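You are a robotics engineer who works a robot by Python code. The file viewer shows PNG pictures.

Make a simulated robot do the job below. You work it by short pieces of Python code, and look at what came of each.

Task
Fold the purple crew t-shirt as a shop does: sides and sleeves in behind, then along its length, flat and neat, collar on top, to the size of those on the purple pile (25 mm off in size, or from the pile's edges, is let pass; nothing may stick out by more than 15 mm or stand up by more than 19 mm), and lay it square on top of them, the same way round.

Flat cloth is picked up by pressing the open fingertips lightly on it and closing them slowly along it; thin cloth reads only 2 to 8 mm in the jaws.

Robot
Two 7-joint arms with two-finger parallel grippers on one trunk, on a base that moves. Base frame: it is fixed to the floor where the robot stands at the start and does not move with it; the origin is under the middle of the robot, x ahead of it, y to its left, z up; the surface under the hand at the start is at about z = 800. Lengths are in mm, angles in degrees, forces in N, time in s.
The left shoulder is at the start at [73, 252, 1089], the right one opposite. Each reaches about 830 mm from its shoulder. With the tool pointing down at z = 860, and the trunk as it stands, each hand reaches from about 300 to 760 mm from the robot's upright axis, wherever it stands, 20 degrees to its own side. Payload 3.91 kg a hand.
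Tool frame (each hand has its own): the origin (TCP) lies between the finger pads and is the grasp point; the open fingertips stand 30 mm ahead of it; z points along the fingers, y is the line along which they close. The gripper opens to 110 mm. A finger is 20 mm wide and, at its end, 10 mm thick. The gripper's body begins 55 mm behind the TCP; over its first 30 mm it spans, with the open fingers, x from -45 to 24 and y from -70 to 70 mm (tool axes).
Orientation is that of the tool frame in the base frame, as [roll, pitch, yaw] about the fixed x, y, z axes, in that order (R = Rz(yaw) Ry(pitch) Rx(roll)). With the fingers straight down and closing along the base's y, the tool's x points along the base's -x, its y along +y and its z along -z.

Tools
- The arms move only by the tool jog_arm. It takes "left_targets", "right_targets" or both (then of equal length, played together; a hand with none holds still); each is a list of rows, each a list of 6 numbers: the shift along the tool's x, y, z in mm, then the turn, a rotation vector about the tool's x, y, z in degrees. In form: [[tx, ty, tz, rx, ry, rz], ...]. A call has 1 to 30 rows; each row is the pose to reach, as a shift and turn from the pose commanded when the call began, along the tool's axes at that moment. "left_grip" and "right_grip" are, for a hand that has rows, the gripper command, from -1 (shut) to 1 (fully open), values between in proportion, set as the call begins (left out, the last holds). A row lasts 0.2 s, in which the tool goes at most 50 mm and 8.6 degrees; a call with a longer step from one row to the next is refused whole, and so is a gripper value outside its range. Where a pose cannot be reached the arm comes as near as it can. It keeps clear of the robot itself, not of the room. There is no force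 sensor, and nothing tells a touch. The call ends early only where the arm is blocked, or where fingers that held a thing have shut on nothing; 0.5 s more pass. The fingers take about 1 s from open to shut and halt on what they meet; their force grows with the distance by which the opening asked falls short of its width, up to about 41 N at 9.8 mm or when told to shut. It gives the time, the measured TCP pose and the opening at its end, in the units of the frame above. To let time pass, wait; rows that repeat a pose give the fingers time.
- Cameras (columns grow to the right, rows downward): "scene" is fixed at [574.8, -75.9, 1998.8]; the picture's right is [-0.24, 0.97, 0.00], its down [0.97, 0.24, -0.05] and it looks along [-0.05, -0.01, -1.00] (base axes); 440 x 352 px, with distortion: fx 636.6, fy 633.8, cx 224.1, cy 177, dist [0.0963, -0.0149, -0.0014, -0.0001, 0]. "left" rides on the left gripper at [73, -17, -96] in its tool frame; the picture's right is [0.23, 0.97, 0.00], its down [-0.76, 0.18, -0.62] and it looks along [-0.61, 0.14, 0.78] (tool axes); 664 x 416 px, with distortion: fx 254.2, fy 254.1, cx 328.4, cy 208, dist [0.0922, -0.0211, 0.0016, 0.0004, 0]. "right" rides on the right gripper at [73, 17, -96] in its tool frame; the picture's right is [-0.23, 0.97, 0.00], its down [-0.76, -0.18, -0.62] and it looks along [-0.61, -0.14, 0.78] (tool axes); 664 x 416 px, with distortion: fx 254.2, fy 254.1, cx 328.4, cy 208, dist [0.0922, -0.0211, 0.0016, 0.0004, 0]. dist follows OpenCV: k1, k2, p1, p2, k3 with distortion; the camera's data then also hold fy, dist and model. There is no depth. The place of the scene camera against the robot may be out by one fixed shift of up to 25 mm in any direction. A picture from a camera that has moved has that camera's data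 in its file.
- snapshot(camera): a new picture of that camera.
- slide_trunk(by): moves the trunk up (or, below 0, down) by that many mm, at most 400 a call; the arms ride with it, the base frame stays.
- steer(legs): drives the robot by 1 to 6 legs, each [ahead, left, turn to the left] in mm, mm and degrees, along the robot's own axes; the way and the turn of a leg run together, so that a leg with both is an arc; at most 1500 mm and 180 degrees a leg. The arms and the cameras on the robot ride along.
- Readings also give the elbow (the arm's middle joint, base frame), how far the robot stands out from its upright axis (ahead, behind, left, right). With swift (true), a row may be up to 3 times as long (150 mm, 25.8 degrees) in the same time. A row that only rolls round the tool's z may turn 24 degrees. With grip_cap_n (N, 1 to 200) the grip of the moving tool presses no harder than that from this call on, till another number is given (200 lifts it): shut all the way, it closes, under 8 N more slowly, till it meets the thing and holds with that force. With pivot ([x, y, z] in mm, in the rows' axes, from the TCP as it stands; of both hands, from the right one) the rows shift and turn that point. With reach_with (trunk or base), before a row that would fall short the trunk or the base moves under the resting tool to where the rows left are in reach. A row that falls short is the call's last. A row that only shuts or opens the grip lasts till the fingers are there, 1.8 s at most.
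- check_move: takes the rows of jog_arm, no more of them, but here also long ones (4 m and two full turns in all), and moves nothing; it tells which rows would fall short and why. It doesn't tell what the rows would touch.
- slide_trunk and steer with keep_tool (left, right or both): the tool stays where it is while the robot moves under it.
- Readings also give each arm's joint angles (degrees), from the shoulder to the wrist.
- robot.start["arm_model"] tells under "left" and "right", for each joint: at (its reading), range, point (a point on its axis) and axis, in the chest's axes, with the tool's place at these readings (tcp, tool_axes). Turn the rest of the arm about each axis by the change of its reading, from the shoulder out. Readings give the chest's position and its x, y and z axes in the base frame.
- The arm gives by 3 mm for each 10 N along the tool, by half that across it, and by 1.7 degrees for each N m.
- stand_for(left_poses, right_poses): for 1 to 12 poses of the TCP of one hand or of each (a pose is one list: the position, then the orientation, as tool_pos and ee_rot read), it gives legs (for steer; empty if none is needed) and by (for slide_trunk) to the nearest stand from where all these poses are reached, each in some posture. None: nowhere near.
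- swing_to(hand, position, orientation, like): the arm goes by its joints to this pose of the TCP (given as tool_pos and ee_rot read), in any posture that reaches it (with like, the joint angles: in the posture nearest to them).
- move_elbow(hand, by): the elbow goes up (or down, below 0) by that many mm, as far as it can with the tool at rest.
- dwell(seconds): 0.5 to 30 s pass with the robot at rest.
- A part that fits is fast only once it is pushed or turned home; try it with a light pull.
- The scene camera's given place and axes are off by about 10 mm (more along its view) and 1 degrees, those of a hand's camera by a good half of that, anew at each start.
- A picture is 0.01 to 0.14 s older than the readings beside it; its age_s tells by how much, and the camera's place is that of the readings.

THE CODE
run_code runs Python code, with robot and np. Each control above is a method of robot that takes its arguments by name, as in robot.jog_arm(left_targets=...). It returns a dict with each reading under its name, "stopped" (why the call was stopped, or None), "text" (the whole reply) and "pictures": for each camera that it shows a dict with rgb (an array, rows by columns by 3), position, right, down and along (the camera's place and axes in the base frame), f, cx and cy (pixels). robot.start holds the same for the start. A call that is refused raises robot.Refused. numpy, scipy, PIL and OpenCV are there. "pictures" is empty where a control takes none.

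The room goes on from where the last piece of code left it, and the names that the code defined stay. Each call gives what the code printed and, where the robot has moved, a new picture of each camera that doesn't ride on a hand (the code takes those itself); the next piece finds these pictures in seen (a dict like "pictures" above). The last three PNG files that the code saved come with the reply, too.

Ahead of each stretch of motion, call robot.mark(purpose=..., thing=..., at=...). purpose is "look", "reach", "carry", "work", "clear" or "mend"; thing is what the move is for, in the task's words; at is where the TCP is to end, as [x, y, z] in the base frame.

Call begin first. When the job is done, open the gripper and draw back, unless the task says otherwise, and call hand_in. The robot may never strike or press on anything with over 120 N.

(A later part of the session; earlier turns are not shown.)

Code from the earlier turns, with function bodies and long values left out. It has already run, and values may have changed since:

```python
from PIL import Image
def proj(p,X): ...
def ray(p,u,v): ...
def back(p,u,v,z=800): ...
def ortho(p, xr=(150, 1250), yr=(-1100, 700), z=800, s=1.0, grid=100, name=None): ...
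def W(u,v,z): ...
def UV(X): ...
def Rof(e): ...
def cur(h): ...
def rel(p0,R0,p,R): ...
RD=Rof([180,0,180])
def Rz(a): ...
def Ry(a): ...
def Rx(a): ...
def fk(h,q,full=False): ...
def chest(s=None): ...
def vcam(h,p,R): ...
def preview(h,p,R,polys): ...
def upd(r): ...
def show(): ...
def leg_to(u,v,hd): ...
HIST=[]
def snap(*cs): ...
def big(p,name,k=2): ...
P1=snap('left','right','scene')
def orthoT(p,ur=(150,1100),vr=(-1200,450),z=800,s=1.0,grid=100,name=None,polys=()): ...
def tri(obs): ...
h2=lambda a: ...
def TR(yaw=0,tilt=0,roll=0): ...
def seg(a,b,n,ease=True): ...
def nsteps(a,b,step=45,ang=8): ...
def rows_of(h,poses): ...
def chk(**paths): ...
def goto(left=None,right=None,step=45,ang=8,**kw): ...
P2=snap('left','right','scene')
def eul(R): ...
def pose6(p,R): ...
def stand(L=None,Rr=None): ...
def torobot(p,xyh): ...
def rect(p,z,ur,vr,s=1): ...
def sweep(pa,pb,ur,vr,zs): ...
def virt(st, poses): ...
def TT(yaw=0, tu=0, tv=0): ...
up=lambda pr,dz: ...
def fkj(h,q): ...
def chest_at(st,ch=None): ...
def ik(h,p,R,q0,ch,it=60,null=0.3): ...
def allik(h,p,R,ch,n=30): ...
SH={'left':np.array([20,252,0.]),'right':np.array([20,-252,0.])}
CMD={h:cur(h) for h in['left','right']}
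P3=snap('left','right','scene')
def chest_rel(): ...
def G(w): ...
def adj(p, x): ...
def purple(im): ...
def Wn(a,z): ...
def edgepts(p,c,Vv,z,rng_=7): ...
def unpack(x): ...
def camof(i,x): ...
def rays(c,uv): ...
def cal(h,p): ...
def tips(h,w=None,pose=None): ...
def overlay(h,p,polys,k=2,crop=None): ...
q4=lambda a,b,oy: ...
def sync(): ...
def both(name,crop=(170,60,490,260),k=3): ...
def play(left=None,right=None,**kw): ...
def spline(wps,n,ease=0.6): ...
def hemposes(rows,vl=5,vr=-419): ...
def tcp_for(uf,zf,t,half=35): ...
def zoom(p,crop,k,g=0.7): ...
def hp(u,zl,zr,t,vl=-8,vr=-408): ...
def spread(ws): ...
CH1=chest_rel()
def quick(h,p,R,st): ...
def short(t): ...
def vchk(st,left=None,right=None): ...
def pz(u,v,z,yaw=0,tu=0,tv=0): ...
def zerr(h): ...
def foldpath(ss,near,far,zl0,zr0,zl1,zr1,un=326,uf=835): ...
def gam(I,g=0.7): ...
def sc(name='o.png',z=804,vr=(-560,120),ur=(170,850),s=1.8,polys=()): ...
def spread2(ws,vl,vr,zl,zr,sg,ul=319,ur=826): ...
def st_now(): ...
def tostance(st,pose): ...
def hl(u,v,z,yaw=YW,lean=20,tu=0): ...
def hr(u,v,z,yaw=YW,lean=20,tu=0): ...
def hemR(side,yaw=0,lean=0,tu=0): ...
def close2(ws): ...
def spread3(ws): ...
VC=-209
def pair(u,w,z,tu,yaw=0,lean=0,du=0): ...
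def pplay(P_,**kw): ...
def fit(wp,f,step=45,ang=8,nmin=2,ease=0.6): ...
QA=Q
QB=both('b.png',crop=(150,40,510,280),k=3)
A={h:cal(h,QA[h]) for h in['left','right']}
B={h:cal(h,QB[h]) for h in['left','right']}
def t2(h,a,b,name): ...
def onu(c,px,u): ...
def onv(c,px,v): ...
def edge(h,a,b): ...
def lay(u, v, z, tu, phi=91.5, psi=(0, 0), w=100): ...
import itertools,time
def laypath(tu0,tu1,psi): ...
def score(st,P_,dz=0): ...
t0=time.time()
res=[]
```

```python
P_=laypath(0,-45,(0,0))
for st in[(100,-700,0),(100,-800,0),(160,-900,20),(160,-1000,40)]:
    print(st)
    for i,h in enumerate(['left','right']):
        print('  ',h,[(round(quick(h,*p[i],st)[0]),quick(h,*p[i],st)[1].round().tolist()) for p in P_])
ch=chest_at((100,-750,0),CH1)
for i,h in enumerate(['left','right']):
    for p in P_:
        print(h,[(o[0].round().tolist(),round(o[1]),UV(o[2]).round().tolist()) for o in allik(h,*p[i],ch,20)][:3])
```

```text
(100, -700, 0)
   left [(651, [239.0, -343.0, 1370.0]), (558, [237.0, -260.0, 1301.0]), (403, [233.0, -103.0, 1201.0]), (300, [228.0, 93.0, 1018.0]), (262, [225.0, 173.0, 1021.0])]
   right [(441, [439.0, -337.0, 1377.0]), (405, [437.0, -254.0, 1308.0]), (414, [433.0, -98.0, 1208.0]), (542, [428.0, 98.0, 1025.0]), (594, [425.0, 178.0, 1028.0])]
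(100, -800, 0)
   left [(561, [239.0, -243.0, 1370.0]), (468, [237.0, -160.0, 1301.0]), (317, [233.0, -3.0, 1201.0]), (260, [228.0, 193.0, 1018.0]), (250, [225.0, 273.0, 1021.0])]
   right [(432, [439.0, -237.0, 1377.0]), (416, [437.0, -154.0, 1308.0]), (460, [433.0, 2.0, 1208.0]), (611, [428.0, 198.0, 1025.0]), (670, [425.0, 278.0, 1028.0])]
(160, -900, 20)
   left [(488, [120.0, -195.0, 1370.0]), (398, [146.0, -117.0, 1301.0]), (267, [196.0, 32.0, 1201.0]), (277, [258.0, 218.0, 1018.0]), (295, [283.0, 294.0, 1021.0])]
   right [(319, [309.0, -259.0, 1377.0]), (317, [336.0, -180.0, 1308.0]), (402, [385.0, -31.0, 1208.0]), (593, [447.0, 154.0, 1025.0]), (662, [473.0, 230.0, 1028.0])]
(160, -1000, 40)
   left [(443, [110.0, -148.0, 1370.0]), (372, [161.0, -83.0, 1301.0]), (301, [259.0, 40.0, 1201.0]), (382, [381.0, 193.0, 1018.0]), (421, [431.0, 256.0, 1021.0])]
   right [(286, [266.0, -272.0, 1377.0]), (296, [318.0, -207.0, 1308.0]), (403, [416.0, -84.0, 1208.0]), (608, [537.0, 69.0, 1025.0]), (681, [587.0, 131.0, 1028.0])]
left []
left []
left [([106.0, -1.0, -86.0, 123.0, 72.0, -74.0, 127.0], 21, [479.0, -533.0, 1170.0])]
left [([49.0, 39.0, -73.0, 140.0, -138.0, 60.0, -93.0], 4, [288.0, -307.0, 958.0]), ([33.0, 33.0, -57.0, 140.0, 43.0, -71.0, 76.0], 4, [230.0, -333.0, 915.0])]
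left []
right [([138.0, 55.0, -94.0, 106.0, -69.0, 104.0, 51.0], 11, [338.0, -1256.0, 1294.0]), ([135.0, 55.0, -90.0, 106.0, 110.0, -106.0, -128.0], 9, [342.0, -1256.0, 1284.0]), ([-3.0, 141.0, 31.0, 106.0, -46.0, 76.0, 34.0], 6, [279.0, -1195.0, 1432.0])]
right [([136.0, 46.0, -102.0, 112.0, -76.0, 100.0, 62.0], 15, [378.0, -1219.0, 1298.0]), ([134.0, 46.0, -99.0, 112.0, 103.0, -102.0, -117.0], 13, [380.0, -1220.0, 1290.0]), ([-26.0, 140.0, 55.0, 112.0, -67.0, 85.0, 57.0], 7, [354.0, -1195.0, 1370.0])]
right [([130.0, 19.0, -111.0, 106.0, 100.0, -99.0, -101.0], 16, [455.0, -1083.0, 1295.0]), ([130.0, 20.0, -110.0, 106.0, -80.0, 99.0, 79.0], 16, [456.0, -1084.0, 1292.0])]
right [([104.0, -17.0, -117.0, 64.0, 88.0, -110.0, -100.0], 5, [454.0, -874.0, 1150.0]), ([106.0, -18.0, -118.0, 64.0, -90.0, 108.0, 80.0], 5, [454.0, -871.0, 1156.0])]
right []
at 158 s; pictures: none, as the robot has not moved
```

```python
SEED={'left':[[100,5,-86,120,72,-74,100],[40,35,-65,135,43,-71,76],[130,20,-90,100,30,-80,60]],'right':[[110,0,-115,80,90,-105,-100],[135,45,-99,112,103,-102,-117],[90,26,-90,95,70,-84,-60]]}
def best(h,pose,st,dz=0):
    d,w=quick(h,pose[0]-[0,0,dz],pose[1],st)
    if d>640 or d<240: return -1,None
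    ch=chest_at(st,(CH1[0]+[0,0,dz],CH1[1])); b=(-1,None)
    for q0 in SEED[h]:
        q,e,m,pts=ik(h,*pose,q0,ch,it=40)
        if e<1.5 and q[5]<0 and m>b[0]: b=(m,q)
        if b[0]>15: break
    return b
def umax(H): return np.interp(abs(H),[0,30,60,90],[215,195,120,40])
def table(v,z,tu,psi,Hs=(0,20,40,60),dz=0,us=(40,90,140,190),dvs=range(-400,301,50)):
    print('tips',v,z,'tu',tu,'psi',psi,'dz',dz,' base v:',[v+d for d in dvs])
    P=lay(439+(v+1035)*(-9/335),v,z,tu,91.5,psi)
    for H in Hs:
        for u in us:
            if u>umax(H): continue
            row=[]
            for d in dvs:
                a=best('left',P[0],(u,v+d,H),dz)[0]; b=best('right',P[1],(u,v+d,H),dz)[0]
                row.append('%2s/%-2s'%('.' if a<1 else int(a),'.' if b<1 else int(b)))
            print('H%2d u%3d '%(H,u),' '.join(row))
t0=time.time()
table(-760,862,-45,(0,0)); print(time.time()-t0)
table(-1040,1140,-45,(0,0))
table(-1040,1140,0,(0,0),dz=55)
```

```text
tips -760 862 tu -45 psi (0, 0) dz 0  base v: [-1160, -1110, -1060, -1010, -960, -910, -860, -810, -760, -710, -660, -610, -560, -510, -460]
H 0 u 40  27/.  27/.  20/.  15/.  11/.   9/.   8/.   9/.  11/.  15/6  21/9  27/11 28/12 19/13 11/13
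H 0 u 90  27/.  21/.  14/.   8/.   4/.   1/.   ./.   1/.   4/3   8/7  14/10 21/12 27/13 18/13 10/12
H 0 u140  24/.  16/.   8/.   2/.   ./.   ./.   ./.   ./.   ./4   3/9   9/12 16/13 24/14 17/13  9/12
H 0 u190  20/.  12/.   4/.   ./.   ./.   ./.   ./.   ./.   ./4   ./10  5/13 12/14 21/15 15/14  7/11
H20 u 40  40/.  41/.  35/.  30/.  27/.  25/.  24/2  25/6  27/9  31/11 28/11 20/11 12/10  3/9   ./7 
H20 u 90  40/.  33/.  26/.  21/.  18/.  15/.  15/4  16/8  18/10 22/12 27/12 22/12 13/10  5/8   ./5 
H20 u140  33/.  25/.  19/.  13/.   9/.   7/.   6/5   7/9  10/12 14/13 19/14 23/13 14/11  6/8   ./4 
H20 u190  27/.  19/.  12/.   7/.   2/.   ./1   ./7   ./10  3/13  7/15 13/16 20/15 15/12  8/8   ./3 
H40 u 40  28/.  32/.  37/.  41/.  44/2  42/6  37/9  31/10 25/10 18/10 11/8   4/6   ./4   ./4   ./8 
H40 u 90  30/.  35/.  39/.  40/.  35/4  33/8  31/10 31/12 30/12 23/11 16/9   8/6   1/3   ./3   ./7 
H40 u140  32/.  37/.  36/.  30/.  26/5  23/9  21/12 21/13 23/14 25/13 19/11 12/8   5/4   ./1   ./. 
H60 u 40   ./.  19/.  22/1  22/6  21/8  18/9  15/9  11/8   7/7   2/5   ./6   ./11  ./9   ./8   ./10
H60 u 90  20/.  25/.  30/3  31/7  30/10 27/11 23/11 19/10 14/9   8/7   3/7   ./4   ./1   ./1   ./2 
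4.561858892440796
tips -1040 1140 tu -45 psi (0, 0) dz 0  base v: [-1440, -1390, -1340, -1290, -1240, -1190, -1140, -1090, -1040, -990, -940, -890, -840, -790, -740]
H 0 u 40  21/.  21/.  15/.   9/.   5/.   3/.   2/.   3/.   5/.  10/.  15/.  22/1  24/2  17/2   9/2 
H 0 u 90  18/.  15/.   8/.   2/.   ./.   ./.   ./.   ./.   ./.   2/.   8/.  16/2  21/2  14/2   7/1 
H 0 u140  16/.   9/.   2/.   ./.   ./.   ./.   ./.   ./.   ./.   ./.   2/1  10/2  17/2  10/2   4/. 
H 0 u190  14/.   5/.   ./.   ./.   ./.   ./.   ./.   ./.   ./.   ./.   ./2   6/3  11/3   5/1   ./. 
H20 u 40  18/.  23/.  28/.  25/.  22/.  20/.  19/.  20/.  22/.  26/.  23/.  16/.   8/.   ./.   ./. 
H20 u 90  19/.  25/.  21/.  16/.  12/.  10/.   9/.  10/.  13/.  17/.  22/.  16/.   8/.   ./.   ./. 
H20 u140  21/.  20/.  13/.   8/.   3/.   1/.   ./.   1/.   4/.   8/.  14/.  15/.   7/.   ./.   ./. 
H20 u190  18/.  14/.   6/.   ./.   ./.   ./.   ./.   ./.   ./.   1/1   7/1  12/.   4/.   ./.   ./. 
H40 u 40  14/.  18/.  22/.  26/.  30/.  34/.  32/.  26/.  20/.  13/.   7/.   ./.   ./.   ./.   ./. 
H40 u 90  15/.  20/.  24/.  28/.  31/.  28/.  27/.  27/.  24/.  17/.   9/.   2/.   ./.   ./.   ./. 
H40 u140  16/.  20/.  25/.  25/.  21/.  18/.  16/.  16/.  18/.  19/.  11/.   4/.   ./.   ./.   ./. 
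H60 u 40   1/.   9/.  15/.  20/.  18/.  15/.  11/.   7/.   2/.   ./.   ./.   ./.   ./3   ./1   ./. 
H60 u 90   7/.  13/.  17/.  22/.  26/.  22/.  18/.  13/.   7/.   2/.   ./.   ./.   ./.   ./.   ./. 
tips -1040 1140 tu 0 psi (0, 0) dz 55  base v: [-1440, -1390, -1340, -1290, -1240, -1190, -1140, -1090, -1040, -990, -940, -890, -840, -790, -740]
H 0 u 40   8/.   6/.   4/.   3/.   4/.   7/3  12/14 17/20 24/20 27/20 18/20 10/19  1/18  ./17  ./15
H 0 u 90   2/.   ./.   ./.   ./.   ./.   ./8   4/18 10/22 18/22 25/22 16/21  8/20  ./18  ./16  ./14
H 0 u140   ./.   ./.   ./.   ./.   ./1   ./11  ./20  4/23 12/23 21/23 13/22  5/20  ./18  ./16  ./14
H 0 u190   ./.   ./.   ./.   ./.   ./2   ./11  ./20  ./25  8/25 16/24  9/20  2/16  ./14  ./13  ./13
H20 u 40  16/.  18/.  21/.  21/14 22/19 24/20 27/20 26/20 17/19  9/18  ./16  ./14  ./11  ./8   ./6 
H20 u 90  15/.  13/.  11/4  11/17 12/21 14/22 18/22 24/21 18/20  9/19  1/16  ./14  ./10  ./7   ./6 
H20 u140   8/.   4/.   2/7   1/18  3/22  6/23 10/23 16/23 17/22  8/16  ./12  ./9   ./7   ./7   ./9 
H20 u190   1/.   ./.   ./7   ./17  ./23  ./24  3/24  9/22 15/15  6/9   ./3   ./.   ./.   ./.   ./. 
H40 u 40  21/.  22/17 23/18 24/19 25/19 23/19 16/17  8/15  ./12  ./9   ./7   ./9   ./14  ./16  ./19
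H40 u 90  21/14 22/18 24/20 25/20 26/20 27/20 19/18 11/16  3/13  ./8   ./5   ./4   ./4   ./7   ./10
H40 u140  20/16 22/19 19/21 18/22 18/22 19/21 22/19 13/12  5/5   ./.   ./.   ./.   ./.   ./.   ./2 
H60 u 40  21/17 20/17 17/17 14/15  9/13  4/10  ./8   ./7   ./8   ./6   ./5   ./7   ./.   ./.   ./. 
H60 u 90  22/18 23/18 24/18 21/16 16/15 10/12  3/9   ./3   ./.   ./.   ./.   ./.   ./.   ./.   ./.
at 158 s; pictures: none, as the robot has not moved
```

```python
def ucen(v): return 439+(v+1035)*(-9/335)
def L_(v,z,tu,psi=(0,0)): return lay(ucen(v),v,z,tu,91.5,psi)
def rel(st,P,dz=0): return [virt(st,[(p-[0,0,dz],R)])[0] for p,R in P]
def midp(a,b,t,H0,H1): pass
def whole(S1,S2,tu0,tum,tu1,dz=0,psi=(0,0),verbose=False):
    s0=st_now(); rows=[];names=[]
    def add(n,P): rows.append(P); names.append(n)
    add('clamp',lay(232,VC,800,100,0,psi)); add('up',lay(300,VC,950,70,0,psi)); add('hang',lay(330,VC,1150-dz,tu0,0,psi))
    # start pose of the lay-down relative to the robot, reached in 3 steps
    c=Rz(-S1[2]).apply([ucen(-1040)-S1[0],-1040-S1[1],0]); c=Rz(s0[2]).apply(c)+[s0[0],s0[1],0]; ph=91.5-S1[2]+s0[2]
    for t in(1/3,2/3,1): add('rot%.1f'%t,lay(330+(c[0]-330)*t,VC+(c[1]-VC)*t,1150-dz,tu0,ph*t,psi))
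    add('touch',rel(S1,L_(-1035,1115,tu0,psi),dz)); add('A1',rel(S1,L_(-985,1070,(tu0+tum)/2,psi),dz)); add('A2',rel(S1,L_(-920,1015,tum,psi),dz))
    for t in(.5,1): add('shift%.1f'%t,rel(tuple(np.array(S1)*(1-t)+np.array(S2)*t),L_(-920,1015,tum,psi),dz))
    add('B1',rel(S2,L_(-840,940,(tum+tu1)/2,psi),dz)); add('B2',rel(S2,L_(-760,865,tu1,psi),dz)); add('exit',rel(S2,L_(-680,875,tu1,psi),dz))
    t=chk(left=[r[0] for r in rows],right=[r[1] for r in rows])
    if verbose: print(t)
    s=short(t); import re
    return re.sub(r'row (\d+)',lambda m:names[int(m.group(1))-1],s)
for S1,S2,tu0,tum,tu1,dz in[((90,-1090,20),(90,-740,20),0,-15,-45,55),((90,-1290,40),(90,-860,40),30,0,-45,0),((90,-1290,40),(90,-860,40),45,0,-45,55),((40,-1000,0),(40,-650,0),0,-20,-45,55)]:
    print(S1,S2,tu0,tum,tu1,dz,whole(S1,S2,tu0,tum,tu1,dz)); print()
```

```text
Traceback (most recent call last):
  File "code94", line 20, in <module>
    print(S1,S2,tu0,tum,tu1,dz,whole(S1,S2,tu0,tum,tu1,dz)); print()
                               ~~~~~^^^^^^^^^^^^^^^^^^^^^^
  File "code94", line 15, in whole
    t=chk(left=[r[0] for r in rows],right=[r[1] for r in rows])
  File "code8", line 15, in chk
    return robot.check_move(**{h+'_targets':rows_of(h,ps) for h,ps in paths.items()})['text']
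                                            ~~~~~~~^^^^^^
  File "code8", line 13, in rows_of
    def rows_of(h,poses): return [[float(x) for x in rel(*CMD[h],p,R)] for p,R in poses]
                                                     ~~~^^^^^^^^^^^^^
TypeError: rel() takes from 2 to 3 positional arguments but 4 were given
at 158 s; pictures: none, as the robot has not moved
```

```python
relst=rel
def rel(p0,R0,p,R): return np.r_[R0.inv().apply(np.asarray(p)-p0),np.degrees((R0.inv()*R).as_rotvec())]
print(np.round(rows_of('left',[(CMD['left'][0]+CMD['left'][1].apply([1,2,3]),CMD['left'][1]*Rz(5))]),3))
def whole(S1,S2,tu0,tum,tu1,dz=0,psi=(0,0),verbose=False):
    s0=st_now(); rows=[];names=[]
    def add(n,P): rows.append(P); names.append(n)
    add('clamp',lay(232,VC,800,100,0,psi)); add('up',lay(300,VC,950,70,0,psi)); add('hang',lay(330,VC,1150-dz,tu0,0,psi))
    c=Rz(-S1[2]).apply([ucen(-1040)-S1[0],-1040-S1[1],0]); c=Rz(s0[2]).apply(c)+[s0[0],s0[1],0]; ph=91.5-S1[2]+s0[2]
    for t in(1/3,2/3,1): add('rot%.1f'%t,lay(330+(c[0]-330)*t,VC+(c[1]-VC)*t,1150-dz,tu0,ph*t,psi))
    add('touch',relst(S1,L_(-1035,1115,tu0,psi),dz)); add('A1',relst(S1,L_(-985,1070,(tu0+tum)/2,psi),dz)); add('A2',relst(S1,L_(-920,1015,tum,psi),dz))
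    for t in(.5,1): add('shift%.1f'%t,relst(tuple(np.array(S1)*(1-t)+np.array(S2)*t),L_(-920,1015,tum,psi),dz))
    add('B1',relst(S2,L_(-840,940,(tum+tu1)/2,psi),dz)); add('B2',relst(S2,L_(-760,865,tu1,psi),dz)); add('exit',relst(S2,L_(-680,875,tu1,psi),dz))
    t=chk(left=[r[0] for r in rows],right=[r[1] for r in rows])
    if verbose: print(t)
    s=short(t); import re
    return re.sub(r'row (\d+)',lambda m:names[int(m.group(1))-1],s)
for S1,S2,tu0,tum,tu1,dz in[((90,-1090,20),(90,-740,20),0,-15,-45,55),((90,-1290,40),(90,-860,40),30,0,-45,0),((90,-1290,40),(90,-860,40),45,0,-45,55),((40,-1000,0),(40,-650,0),0,-20,-45,55)]:
    print(S1,S2,tu0,tum,tu1,dz,whole(S1,S2,tu0,tum,tu1,dz)); print()
```

```text
[[1. 2. 3. 0. 0. 5.]]
(90, -1090, 20) (90, -740, 20) 0 -15 -45 55 left: rot1.0, 7, 11, 12 (rot1.0: the arm would meet the robot's body; short by 21.0 mm and 6.0 degrees

(90, -1290, 40) (90, -860, 40) 30 0 -45 0 left: shift1.0, 12 (shift1.0: the arm would meet the robot's body; short by 130.0 mm and 0.0 degrees

(90, -1290, 40) (90, -860, 40) 45 0 -45 55 left: shift1.0, 12 (shift1.0: the arm would meet the robot's body; short by 102.0 mm and 0.0 degrees

(40, -1000, 0) (40, -650, 0) 0 -20 -45 55 left: shift1.0 (shift1.0: the arm would meet the robot's body; short by 19.0 mm and 0.0 degrees | right: A2 (A2: the arm would meet the robot's body; short by 10.0 mm and 1.0 degrees
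at 158 s; pictures: scene
```

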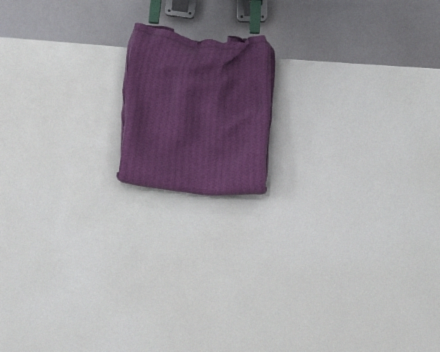

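```python
t0=time.time()
for S1,S2,tu0,tum,tu1,dz in[
 ((40,-1000,0),(40,-720,0),0,-10,-45,55),
 ((20,-950,0),(20,-720,0),0,-15,-45,55),
 ((0,-900,0),(20,-720,0),0,-15,-45,55),
 ((40,-1050,10),(40,-780,10),0,-15,-45,55),
 ((40,-1100,20),(50,-840,20),0,-15,-45,55),
 ((40,-1150,20),(60,-840,20),15,-10,-45,55),
 ((60,-1200,30),(70,-900,30),15,-10,-45,55),
 ((60,-1200,30),(70,-900,30),15,-10,-45,0),
 ((90,-1290,40),(90,-960,40),30,0,-45,0),
 ((60,-1260,40),(70,-960,40),20,-10,-45,0),
 ((60,-1300,50),(90,-1020,50),20,-10,-45,0),
 ((60,-1350,60),(90,-1060,60),20,-10,-45,0),
 ]:
    print(S1,S2,tu0,tum,tu1,dz,whole(S1,S2,tu0,tum,tu1,dz)); print()
print(time.time()-t0)
```

```text
(40, -1000, 0) (40, -720, 0) 0 -10 -45 55 right: exit (exit: the arm would meet the robot's body; short by 79.0 mm and 0.0 degrees

(20, -950, 0) (20, -720, 0) 0 -15 -45 55 right: B2, 14 (B2: the arm would meet the robot's body; short by 10.0 mm and 1.0 degrees

(0, -900, 0) (20, -720, 0) 0 -15 -45 55 right: B2, 14 (B2: the arm would meet the robot's body; short by 10.0 mm and 1.0 degrees

(40, -1050, 10) (40, -780, 10) 0 -15 -45 55 right: exit (exit: the arm would meet the robot's body; short by 71.0 mm and 0.0 degrees

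(40, -1100, 20) (50, -840, 20) 0 -15 -45 55 right: exit (exit: the arm would meet the robot's body; short by 59.0 mm and 0.0 degrees

(40, -1150, 20) (60, -840, 20) 15 -10 -45 55 right: exit (exit: the arm would meet the robot's body; short by 54.0 mm and 0.0 degrees

(60, -1200, 30) (70, -900, 30) 15 -10 -45 55 right: exit (exit: the arm is stretched; short by 49.0 mm and 0.0 degrees

(60, -1200, 30) (70, -900, 30) 15 -10 -45 0 left: shift1.0 (shift1.0: the arm would meet the robot's body; short by 9.0 mm and 0.0 degrees | right: exit (exit: the arm would meet the robot's body; short by 34.0 mm and 0.0 degrees

(90, -1290, 40) (90, -960, 40) 30 0 -45 0 left: shift1.0 (shift1.0: the arm would meet the robot's body; short by 31.0 mm and 0.0 degrees | right: exit (exit: joint 6 at its end; short by 29.0 mm and 0.0 degrees

(60, -1260, 40) (70, -960, 40) 20 -10 -45 0 right: exit (exit: joint 6 at its end; short by 37.0 mm and 0.0 degrees

(60, -1300, 50) (90, -1020, 50) 20 -10 -45 0 right: exit (exit: joint 6 at its end; short by 40.0 mm and 0.0 degrees

(60, -1350, 60) (90, -1060, 60) 20 -10 -45 0 right: exit (exit: joint 6 at its end; short by 33.0 mm and 0.0 degrees

7.071398496627808
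at 158 s; pictures: scene
```

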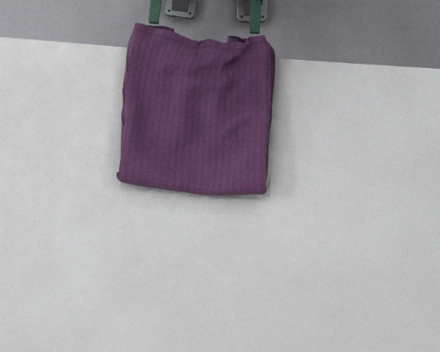

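```python
ims=[P1['right']['rgb'],P2['right']['rgb'],P3['right']['rgb'],QA['left']['rgb']]
gam(Image.fromarray(np.vstack([np.hstack(ims[:2]),np.hstack(ims[2:])]))).save('a.png')
for P in(P1,P2,P3): print(UV(P['right']['position']).round(),UV(np.array(P['right']['along'])).round(2))
print(type(HIST),len(HIST))
```

```text
[ 278. -475. 1207.] [ 0.61 -0.14 -0.78]
[ 257. -677. 1279.] [ 0.51 -0.46 -0.73]
[ -47. -680. 1377.] [ 0.51 -0.46 -0.73]
<class 'list'> 157
at 158 s; pictures: a.png
```

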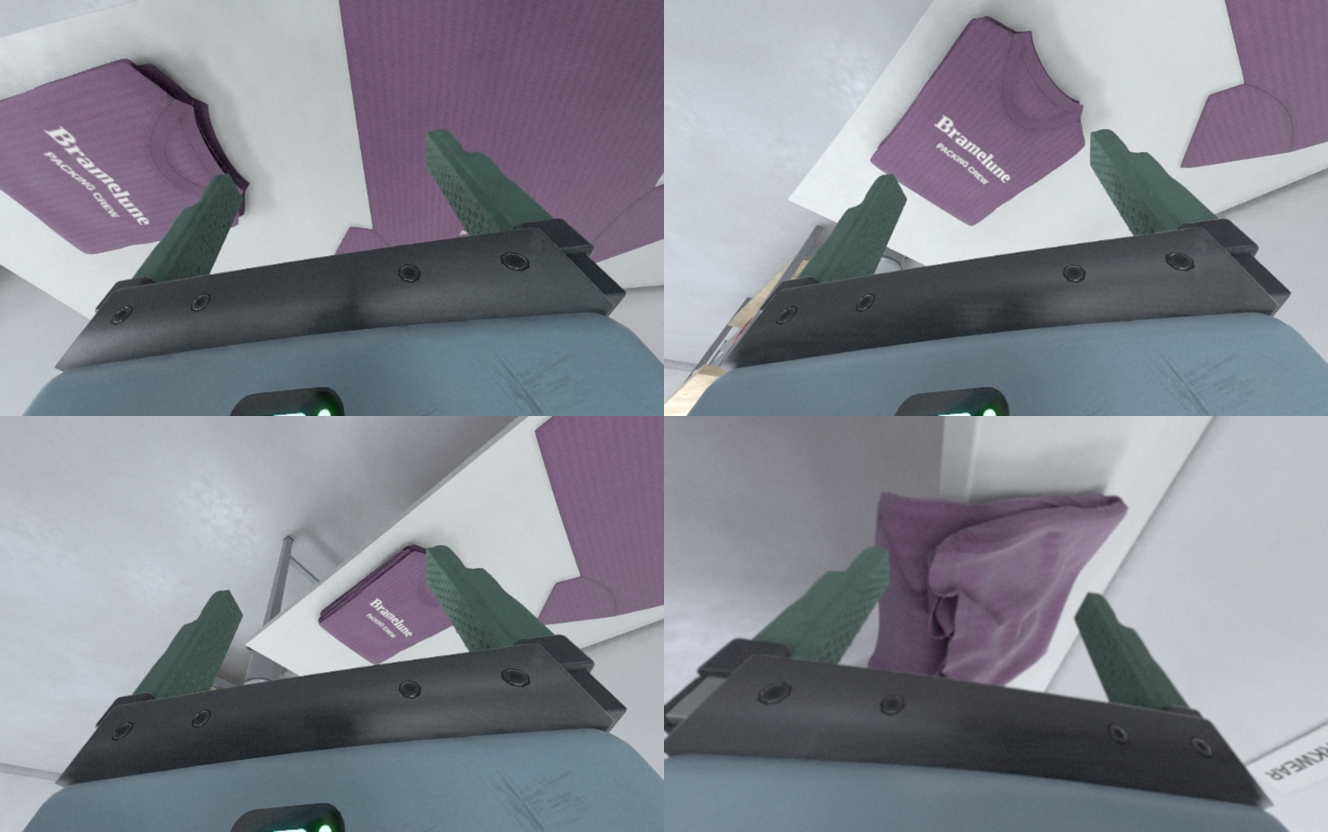

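```python
c=cal('right',P2['right'])
gam(Image.fromarray(P2['right']['rgb']).crop((0,180,260,416)).resize((1040,944),Image.LANCZOS)).save('a.png')
for px in[(157,228),(85,299),(30,372),(0,360)]:
    print(px,[UV(back(c,*px,z=z)).round().tolist() for z in(0,400,800)])
```

```text
(157, 228) [[456.0, -2466.0, 0.0], [395.0, -1907.0, 400.0], [334.0, -1349.0, 800.0]]
(85, 299) [[441.0, -3820.0, 0.0], [385.0, -2838.0, 400.0], [328.0, -1857.0, 800.0]]
(30, 372) [[572.0, -6283.0, 0.0], [475.0, -4533.0, 400.0], [377.0, -2783.0, 800.0]]
(0, 360) [[231.0, -5971.0, 0.0], [240.0, -4318.0, 400.0], [249.0, -2666.0, 800.0]]
at 158 s; pictures: a.png
```

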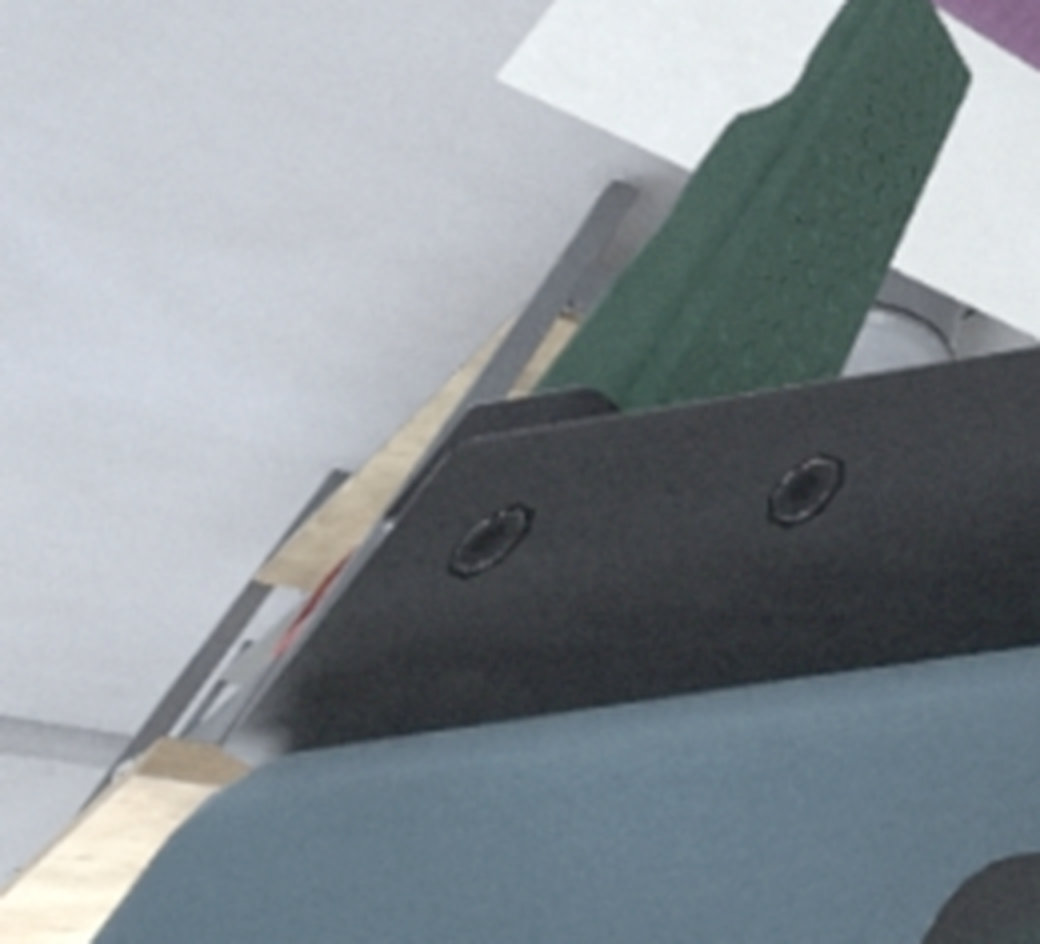

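```python
def lowtip(u,z,tu,wd=108,w=100,dzr=5):
    a=np.radians(tu); d=np.array([np.sin(a),-np.cos(a)]); n=np.array([-np.cos(a),-np.sin(a)])
    t=np.array([u,z])-30*d-wd/2*n
    return hl(t[0],VC+w,t[1],0,0,tu),hr(t[0],VC-w,t[1]+dzr,0,0,tu)
a=np.radians(106); now=np.array([128,772])+30*np.array([np.sin(a),-np.cos(a)])+54*np.array([-np.cos(a),-np.sin(a)]); print(now)
wp=[(now[0],now[1],106),(195,712,116),(228,714,123),(248,735,125),(247,753,125),(234,763,125)]
P_=fit(wp,lowtip,step=14); print(len(P_))
print(chk(left=[p[0] for p in P_],right=[p[1] for p in P_]))
```

```text
[171.72226809 728.36098909]
12
every row is in reach
at 158 s; pictures: scene
```

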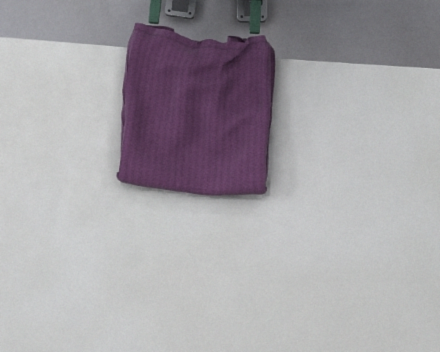

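```python
robot.mark(purpose='reach',thing='collar end of the purple t-shirt',at=[float(x) for x in P_[-1][0][0]])
pplay(P_)
QC=both('b.png',crop=(150,40,510,280),k=3)
show()
```

```text
left at [ 178.4 -108.9  789.9] err [-0.1  0.1 -0.1] 0.1 w 107.8
right at [ 178.7 -309.2  795. ] err [ 0.2 -0.2 -0. ] 0.4 w 107.8
t 160.8 base [-125.3, -231.0, 10.1] uv [-162. -207.] chest [-96.6, -226.9, 1202.1] [0.9245, 0.1617, -0.3452] out [400.0, 280.0, 390.0, 410.0]
left uvz [ 178.4 -108.9  789.9] [54.9, 0.0, 99.8] w 107.8 q [34.5, 18.0, -88.8, 71.4, -107.3, -101.0, 35.1]
right uvz [ 178.7 -309.2  795. ] [-55.1, -0.3, -80.6] w 107.8 q [33.8, 19.4, -87.6, 73.8, -108.0, -100.2, 34.0]
at 161 s; pictures: scene, b.png
```

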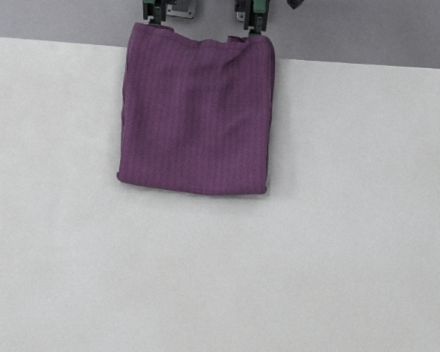

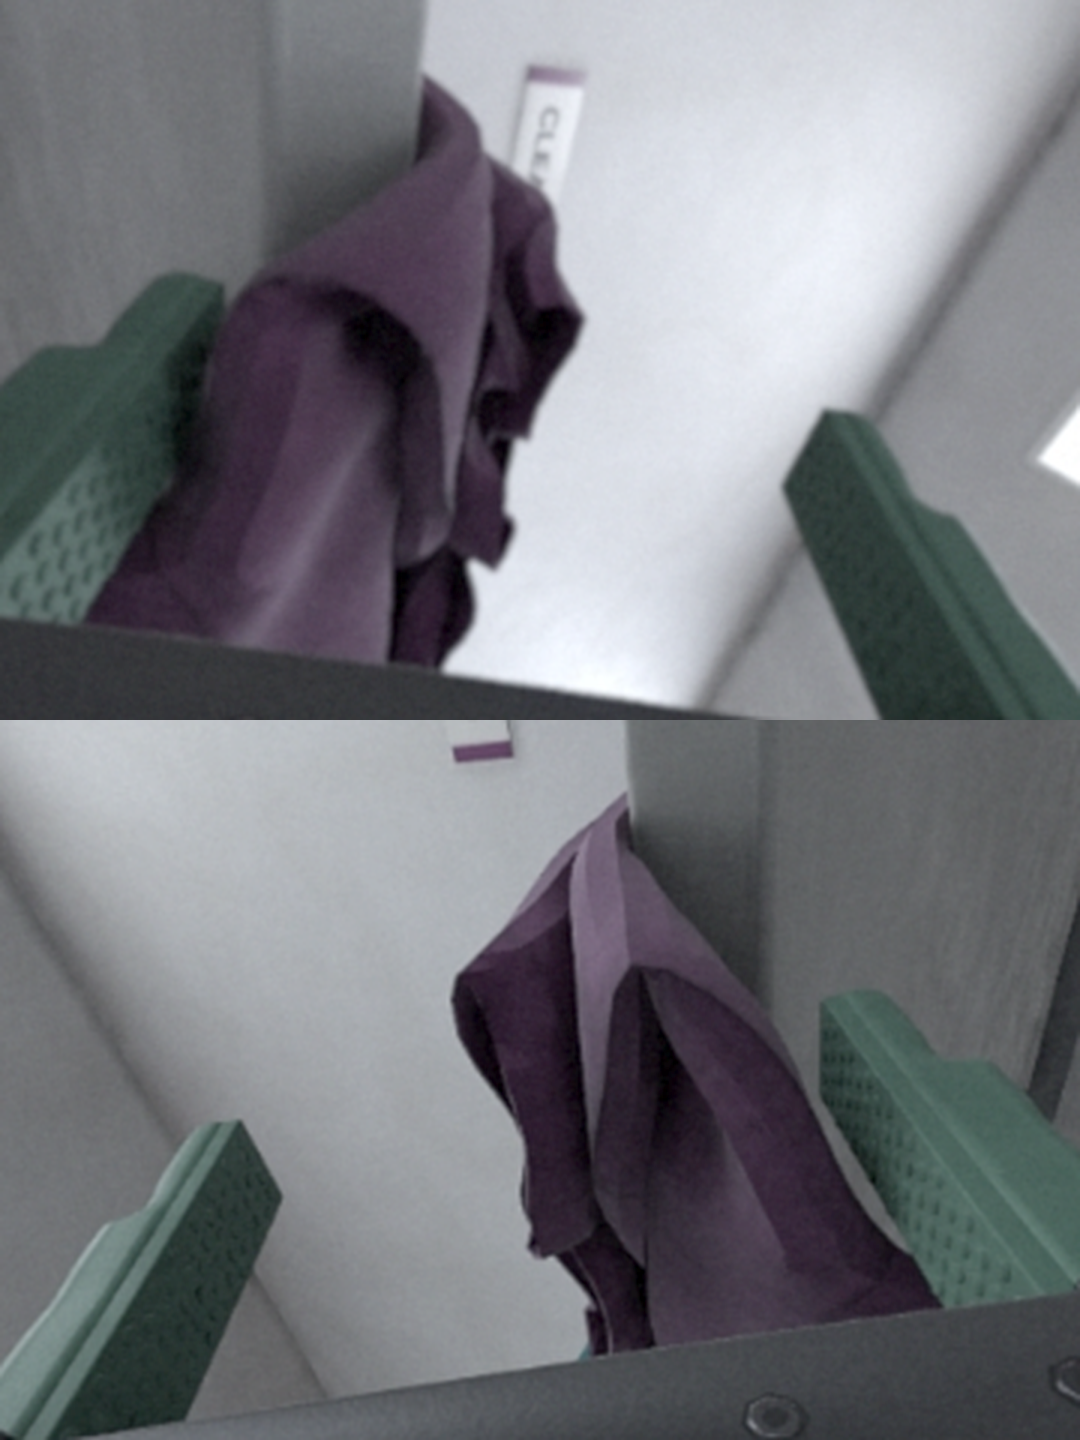

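```python
wp=[(234,763,125),(230,778,125),(231,795,121),(234,799,100)]
P_=fit(wp,lowtip,step=9,ang=6); print(len(P_))
robot.mark(purpose='reach',thing='collar end of the purple t-shirt',at=[float(x) for x in P_[-1][0][0]])
pplay(P_)
QD=both('b.png',crop=(130,40,530,300),k=3)
sc(ur=(130,600),vr=(-450,30),s=2.2)
```

```text
11
left at [ 195.3 -108.7  846.5] err [ 0.2  0.3 -0.5] 0.2 w 107.8
right at [ 194.6 -309.   852.1] err [-0.5 -0.   0.1] 0.3 w 107.8
at 164 s; pictures: scene, b.png, o.png
```

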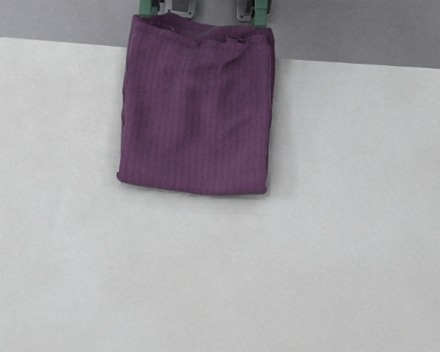

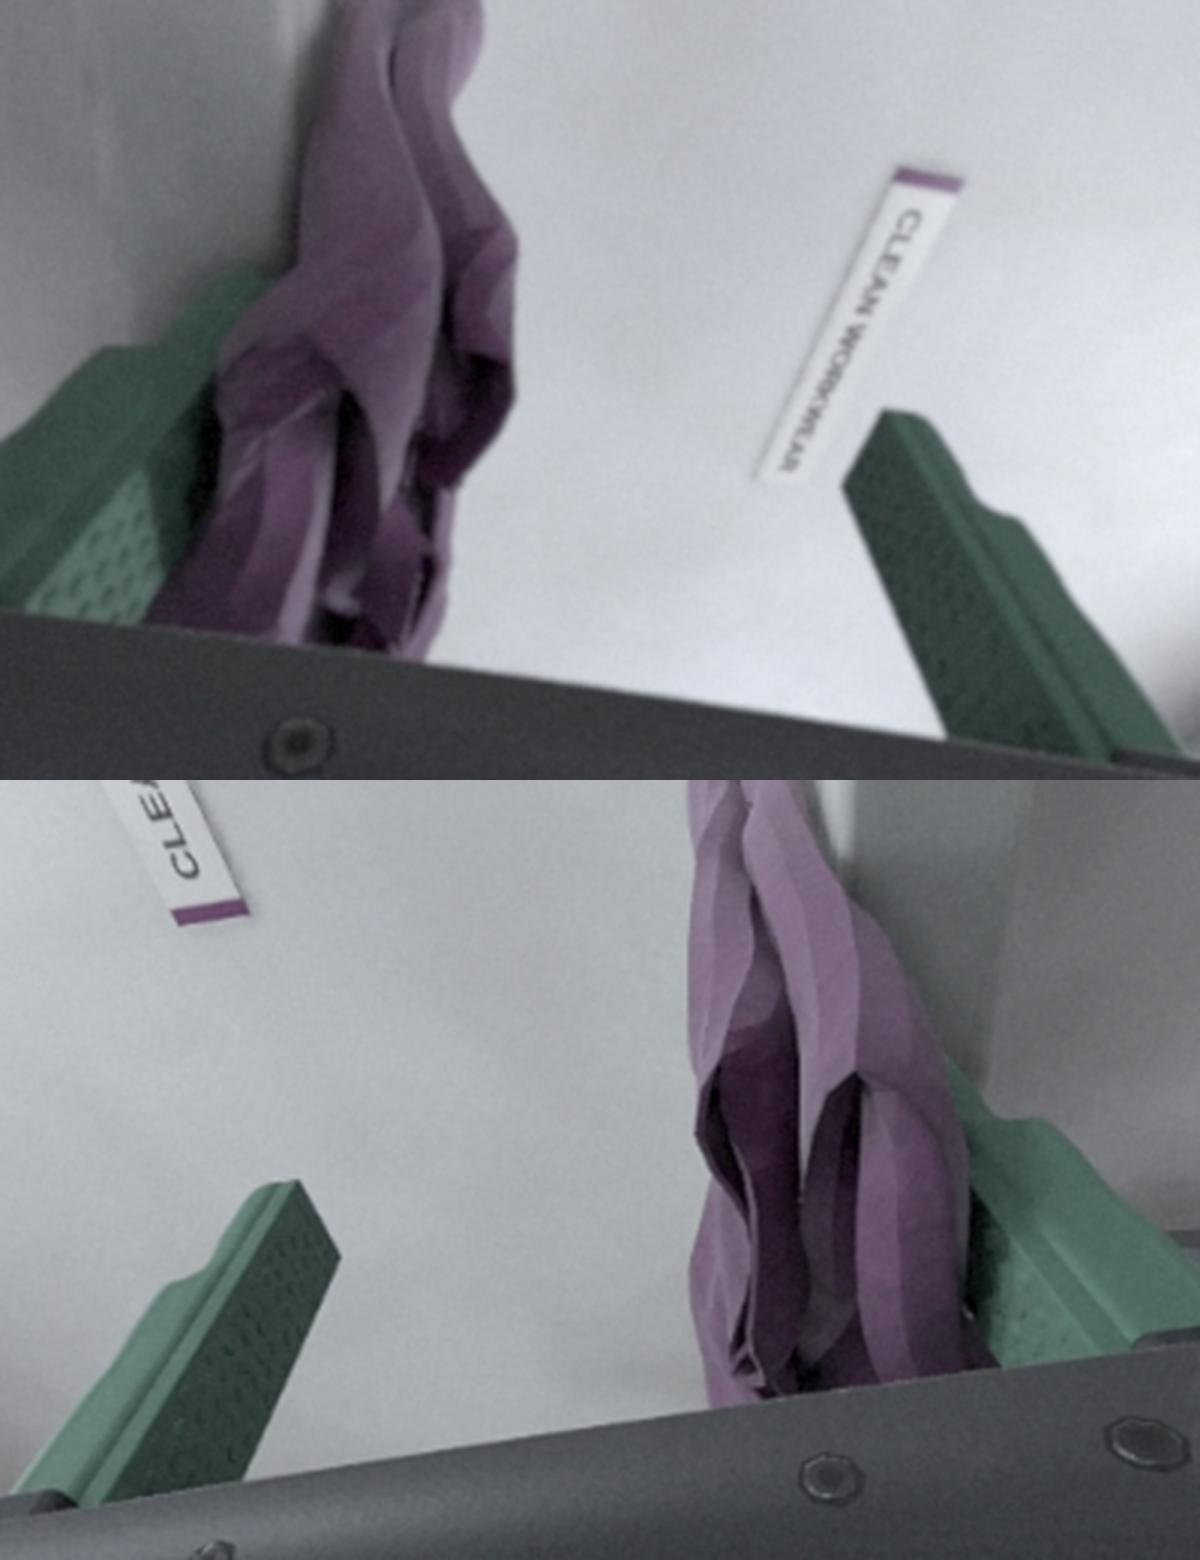

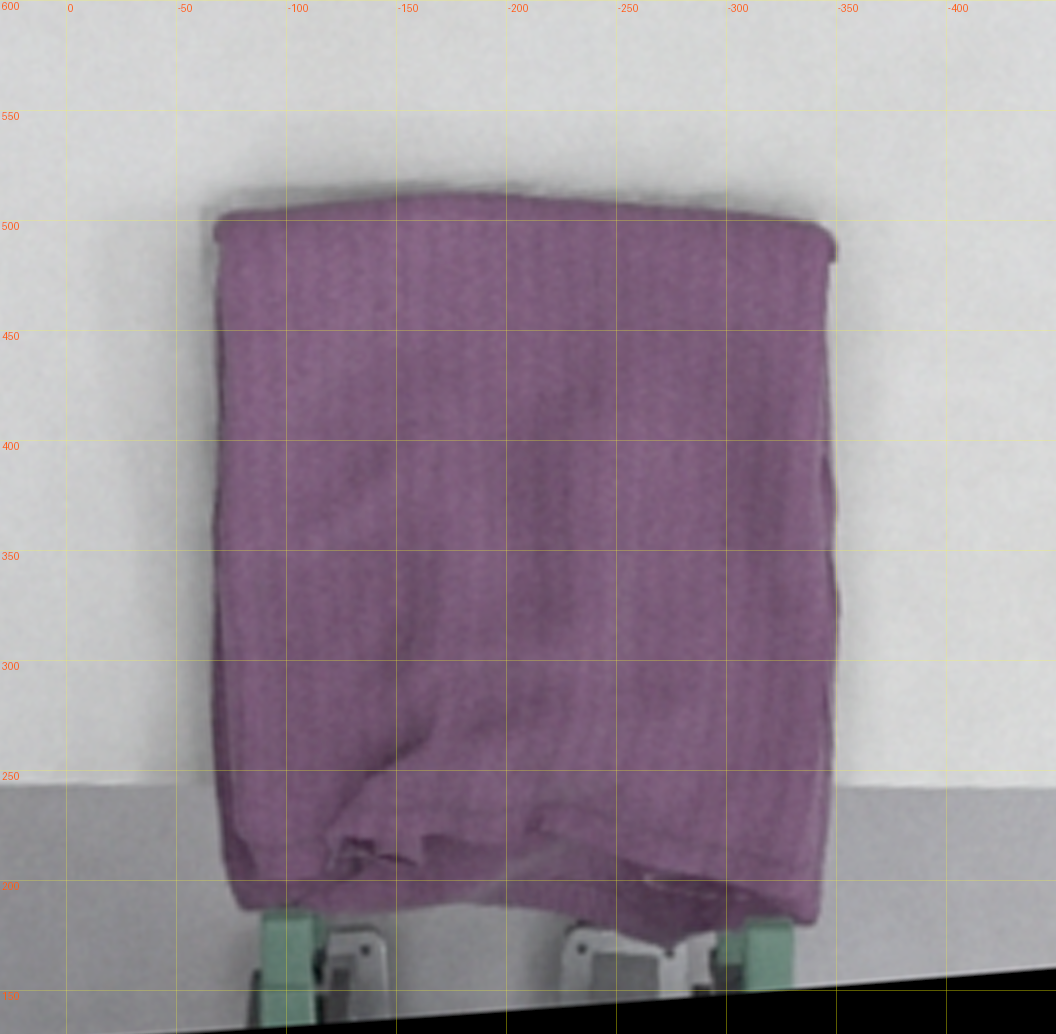

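```python
def ontool(h,Q,px,y,pose):
    c=cal(h,Q[h]); p,R=pose; o=R.inv().apply(c['position']-p); d=R.inv().apply(ray(c,*px)); return (o+d*(y-o[1])/d[1]).round(1)
for px in[(235,275),(150,470),(28,610),(215,490),(195,545),(150,620)]:
    print('L',px,ontool('left',QD,(130+px[0]/3,40+px[1]/3),-54,cur('left')))
for px in[(965,1200),(1005,1365),(965,1315),(1100,1345),(975,1330)]:
    print('R',px,ontool('right',QD,(130+px[0]/3,40+(px[1]-780)/3),54,cur('right')))
a=Image.fromarray(QD['left']['rgb']).crop((150,110,320,270)).resize((1020,960),Image.LANCZOS)
b=Image.fromarray(QD['right']['rgb']).crop((340,110,510,270)).resize((1020,960),Image.LANCZOS)
Image.fromarray((255*(np.hstack([np.array(a),np.array(b)])/255.)**0.55).astype(np.uint8)).save('a.png')
p=snap('scene')['scene']
Image.fromarray((255*(np.array(Image.fromarray(p['rgb']).crop((115,0,295,80)).resize((1440,640),Image.LANCZOS))/255.)**0.6).astype(np.uint8)).save('c.png')
```

```text
L (235, 275) [ 21.7 -54.    6. ]
L (150, 470) [  9.7 -54.  -23.2]
L (28, 610) [ 11.  -54.  -46.7]
L (215, 490) [ -6.4 -54.   -6.9]
L (195, 545) [-10.3 -54.  -14.8]
L (150, 620) [-10.8 -54.  -28.5]
R (965, 1200) [  9.1  54.  -15.6]
R (1005, 1365) [ -5.7  54.  -30.4]
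R (965, 1315) [ -8.1  54.  -18.3]
R (1100, 1345) [ 13.   54.  -46.4]
R (975, 1330) [ -7.9  54.  -21.7]
at 164 s; pictures: c.png
```

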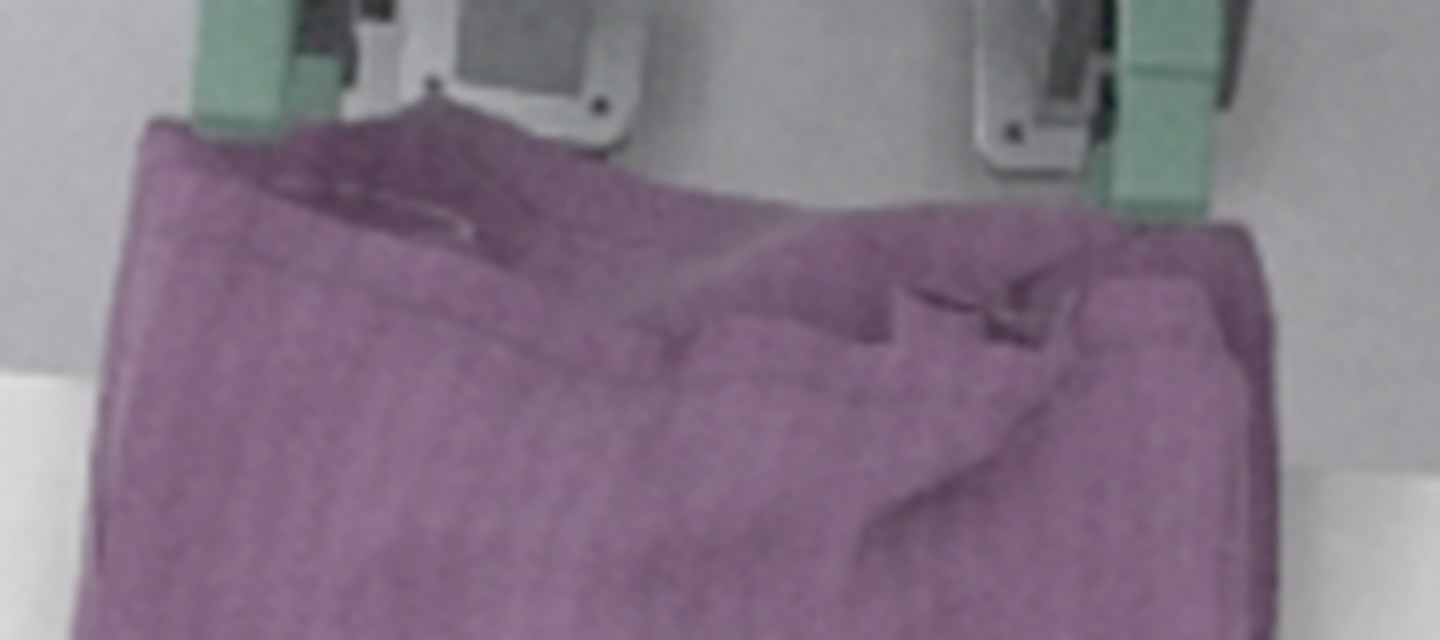

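```python
P_=[lowtip(234-t,799+2*t,100,wd=108-100*t) for t in(.28,.55,.8,1,1,1)]
robot.mark(purpose='reach',thing='collar end of the purple t-shirt',at=[float(x) for x in P_[-1][0][0]])
pplay(P_,left_grip=-1,right_grip=-1)
QE=both('b.png',crop=(200,60,460,280),k=4)
sc(ur=(130,600),vr=(-450,30),s=2.2)
```

```text
left at [ 202.3 -108.7  799.9] err [-0.5  0.3  0.2] 0.1 w 8.2
right at [ 202.5 -308.7  805.9] err [-0.3  0.3  1.2] 0.5 w 6.5
at 165 s; pictures: scene, b.png, o.png
```

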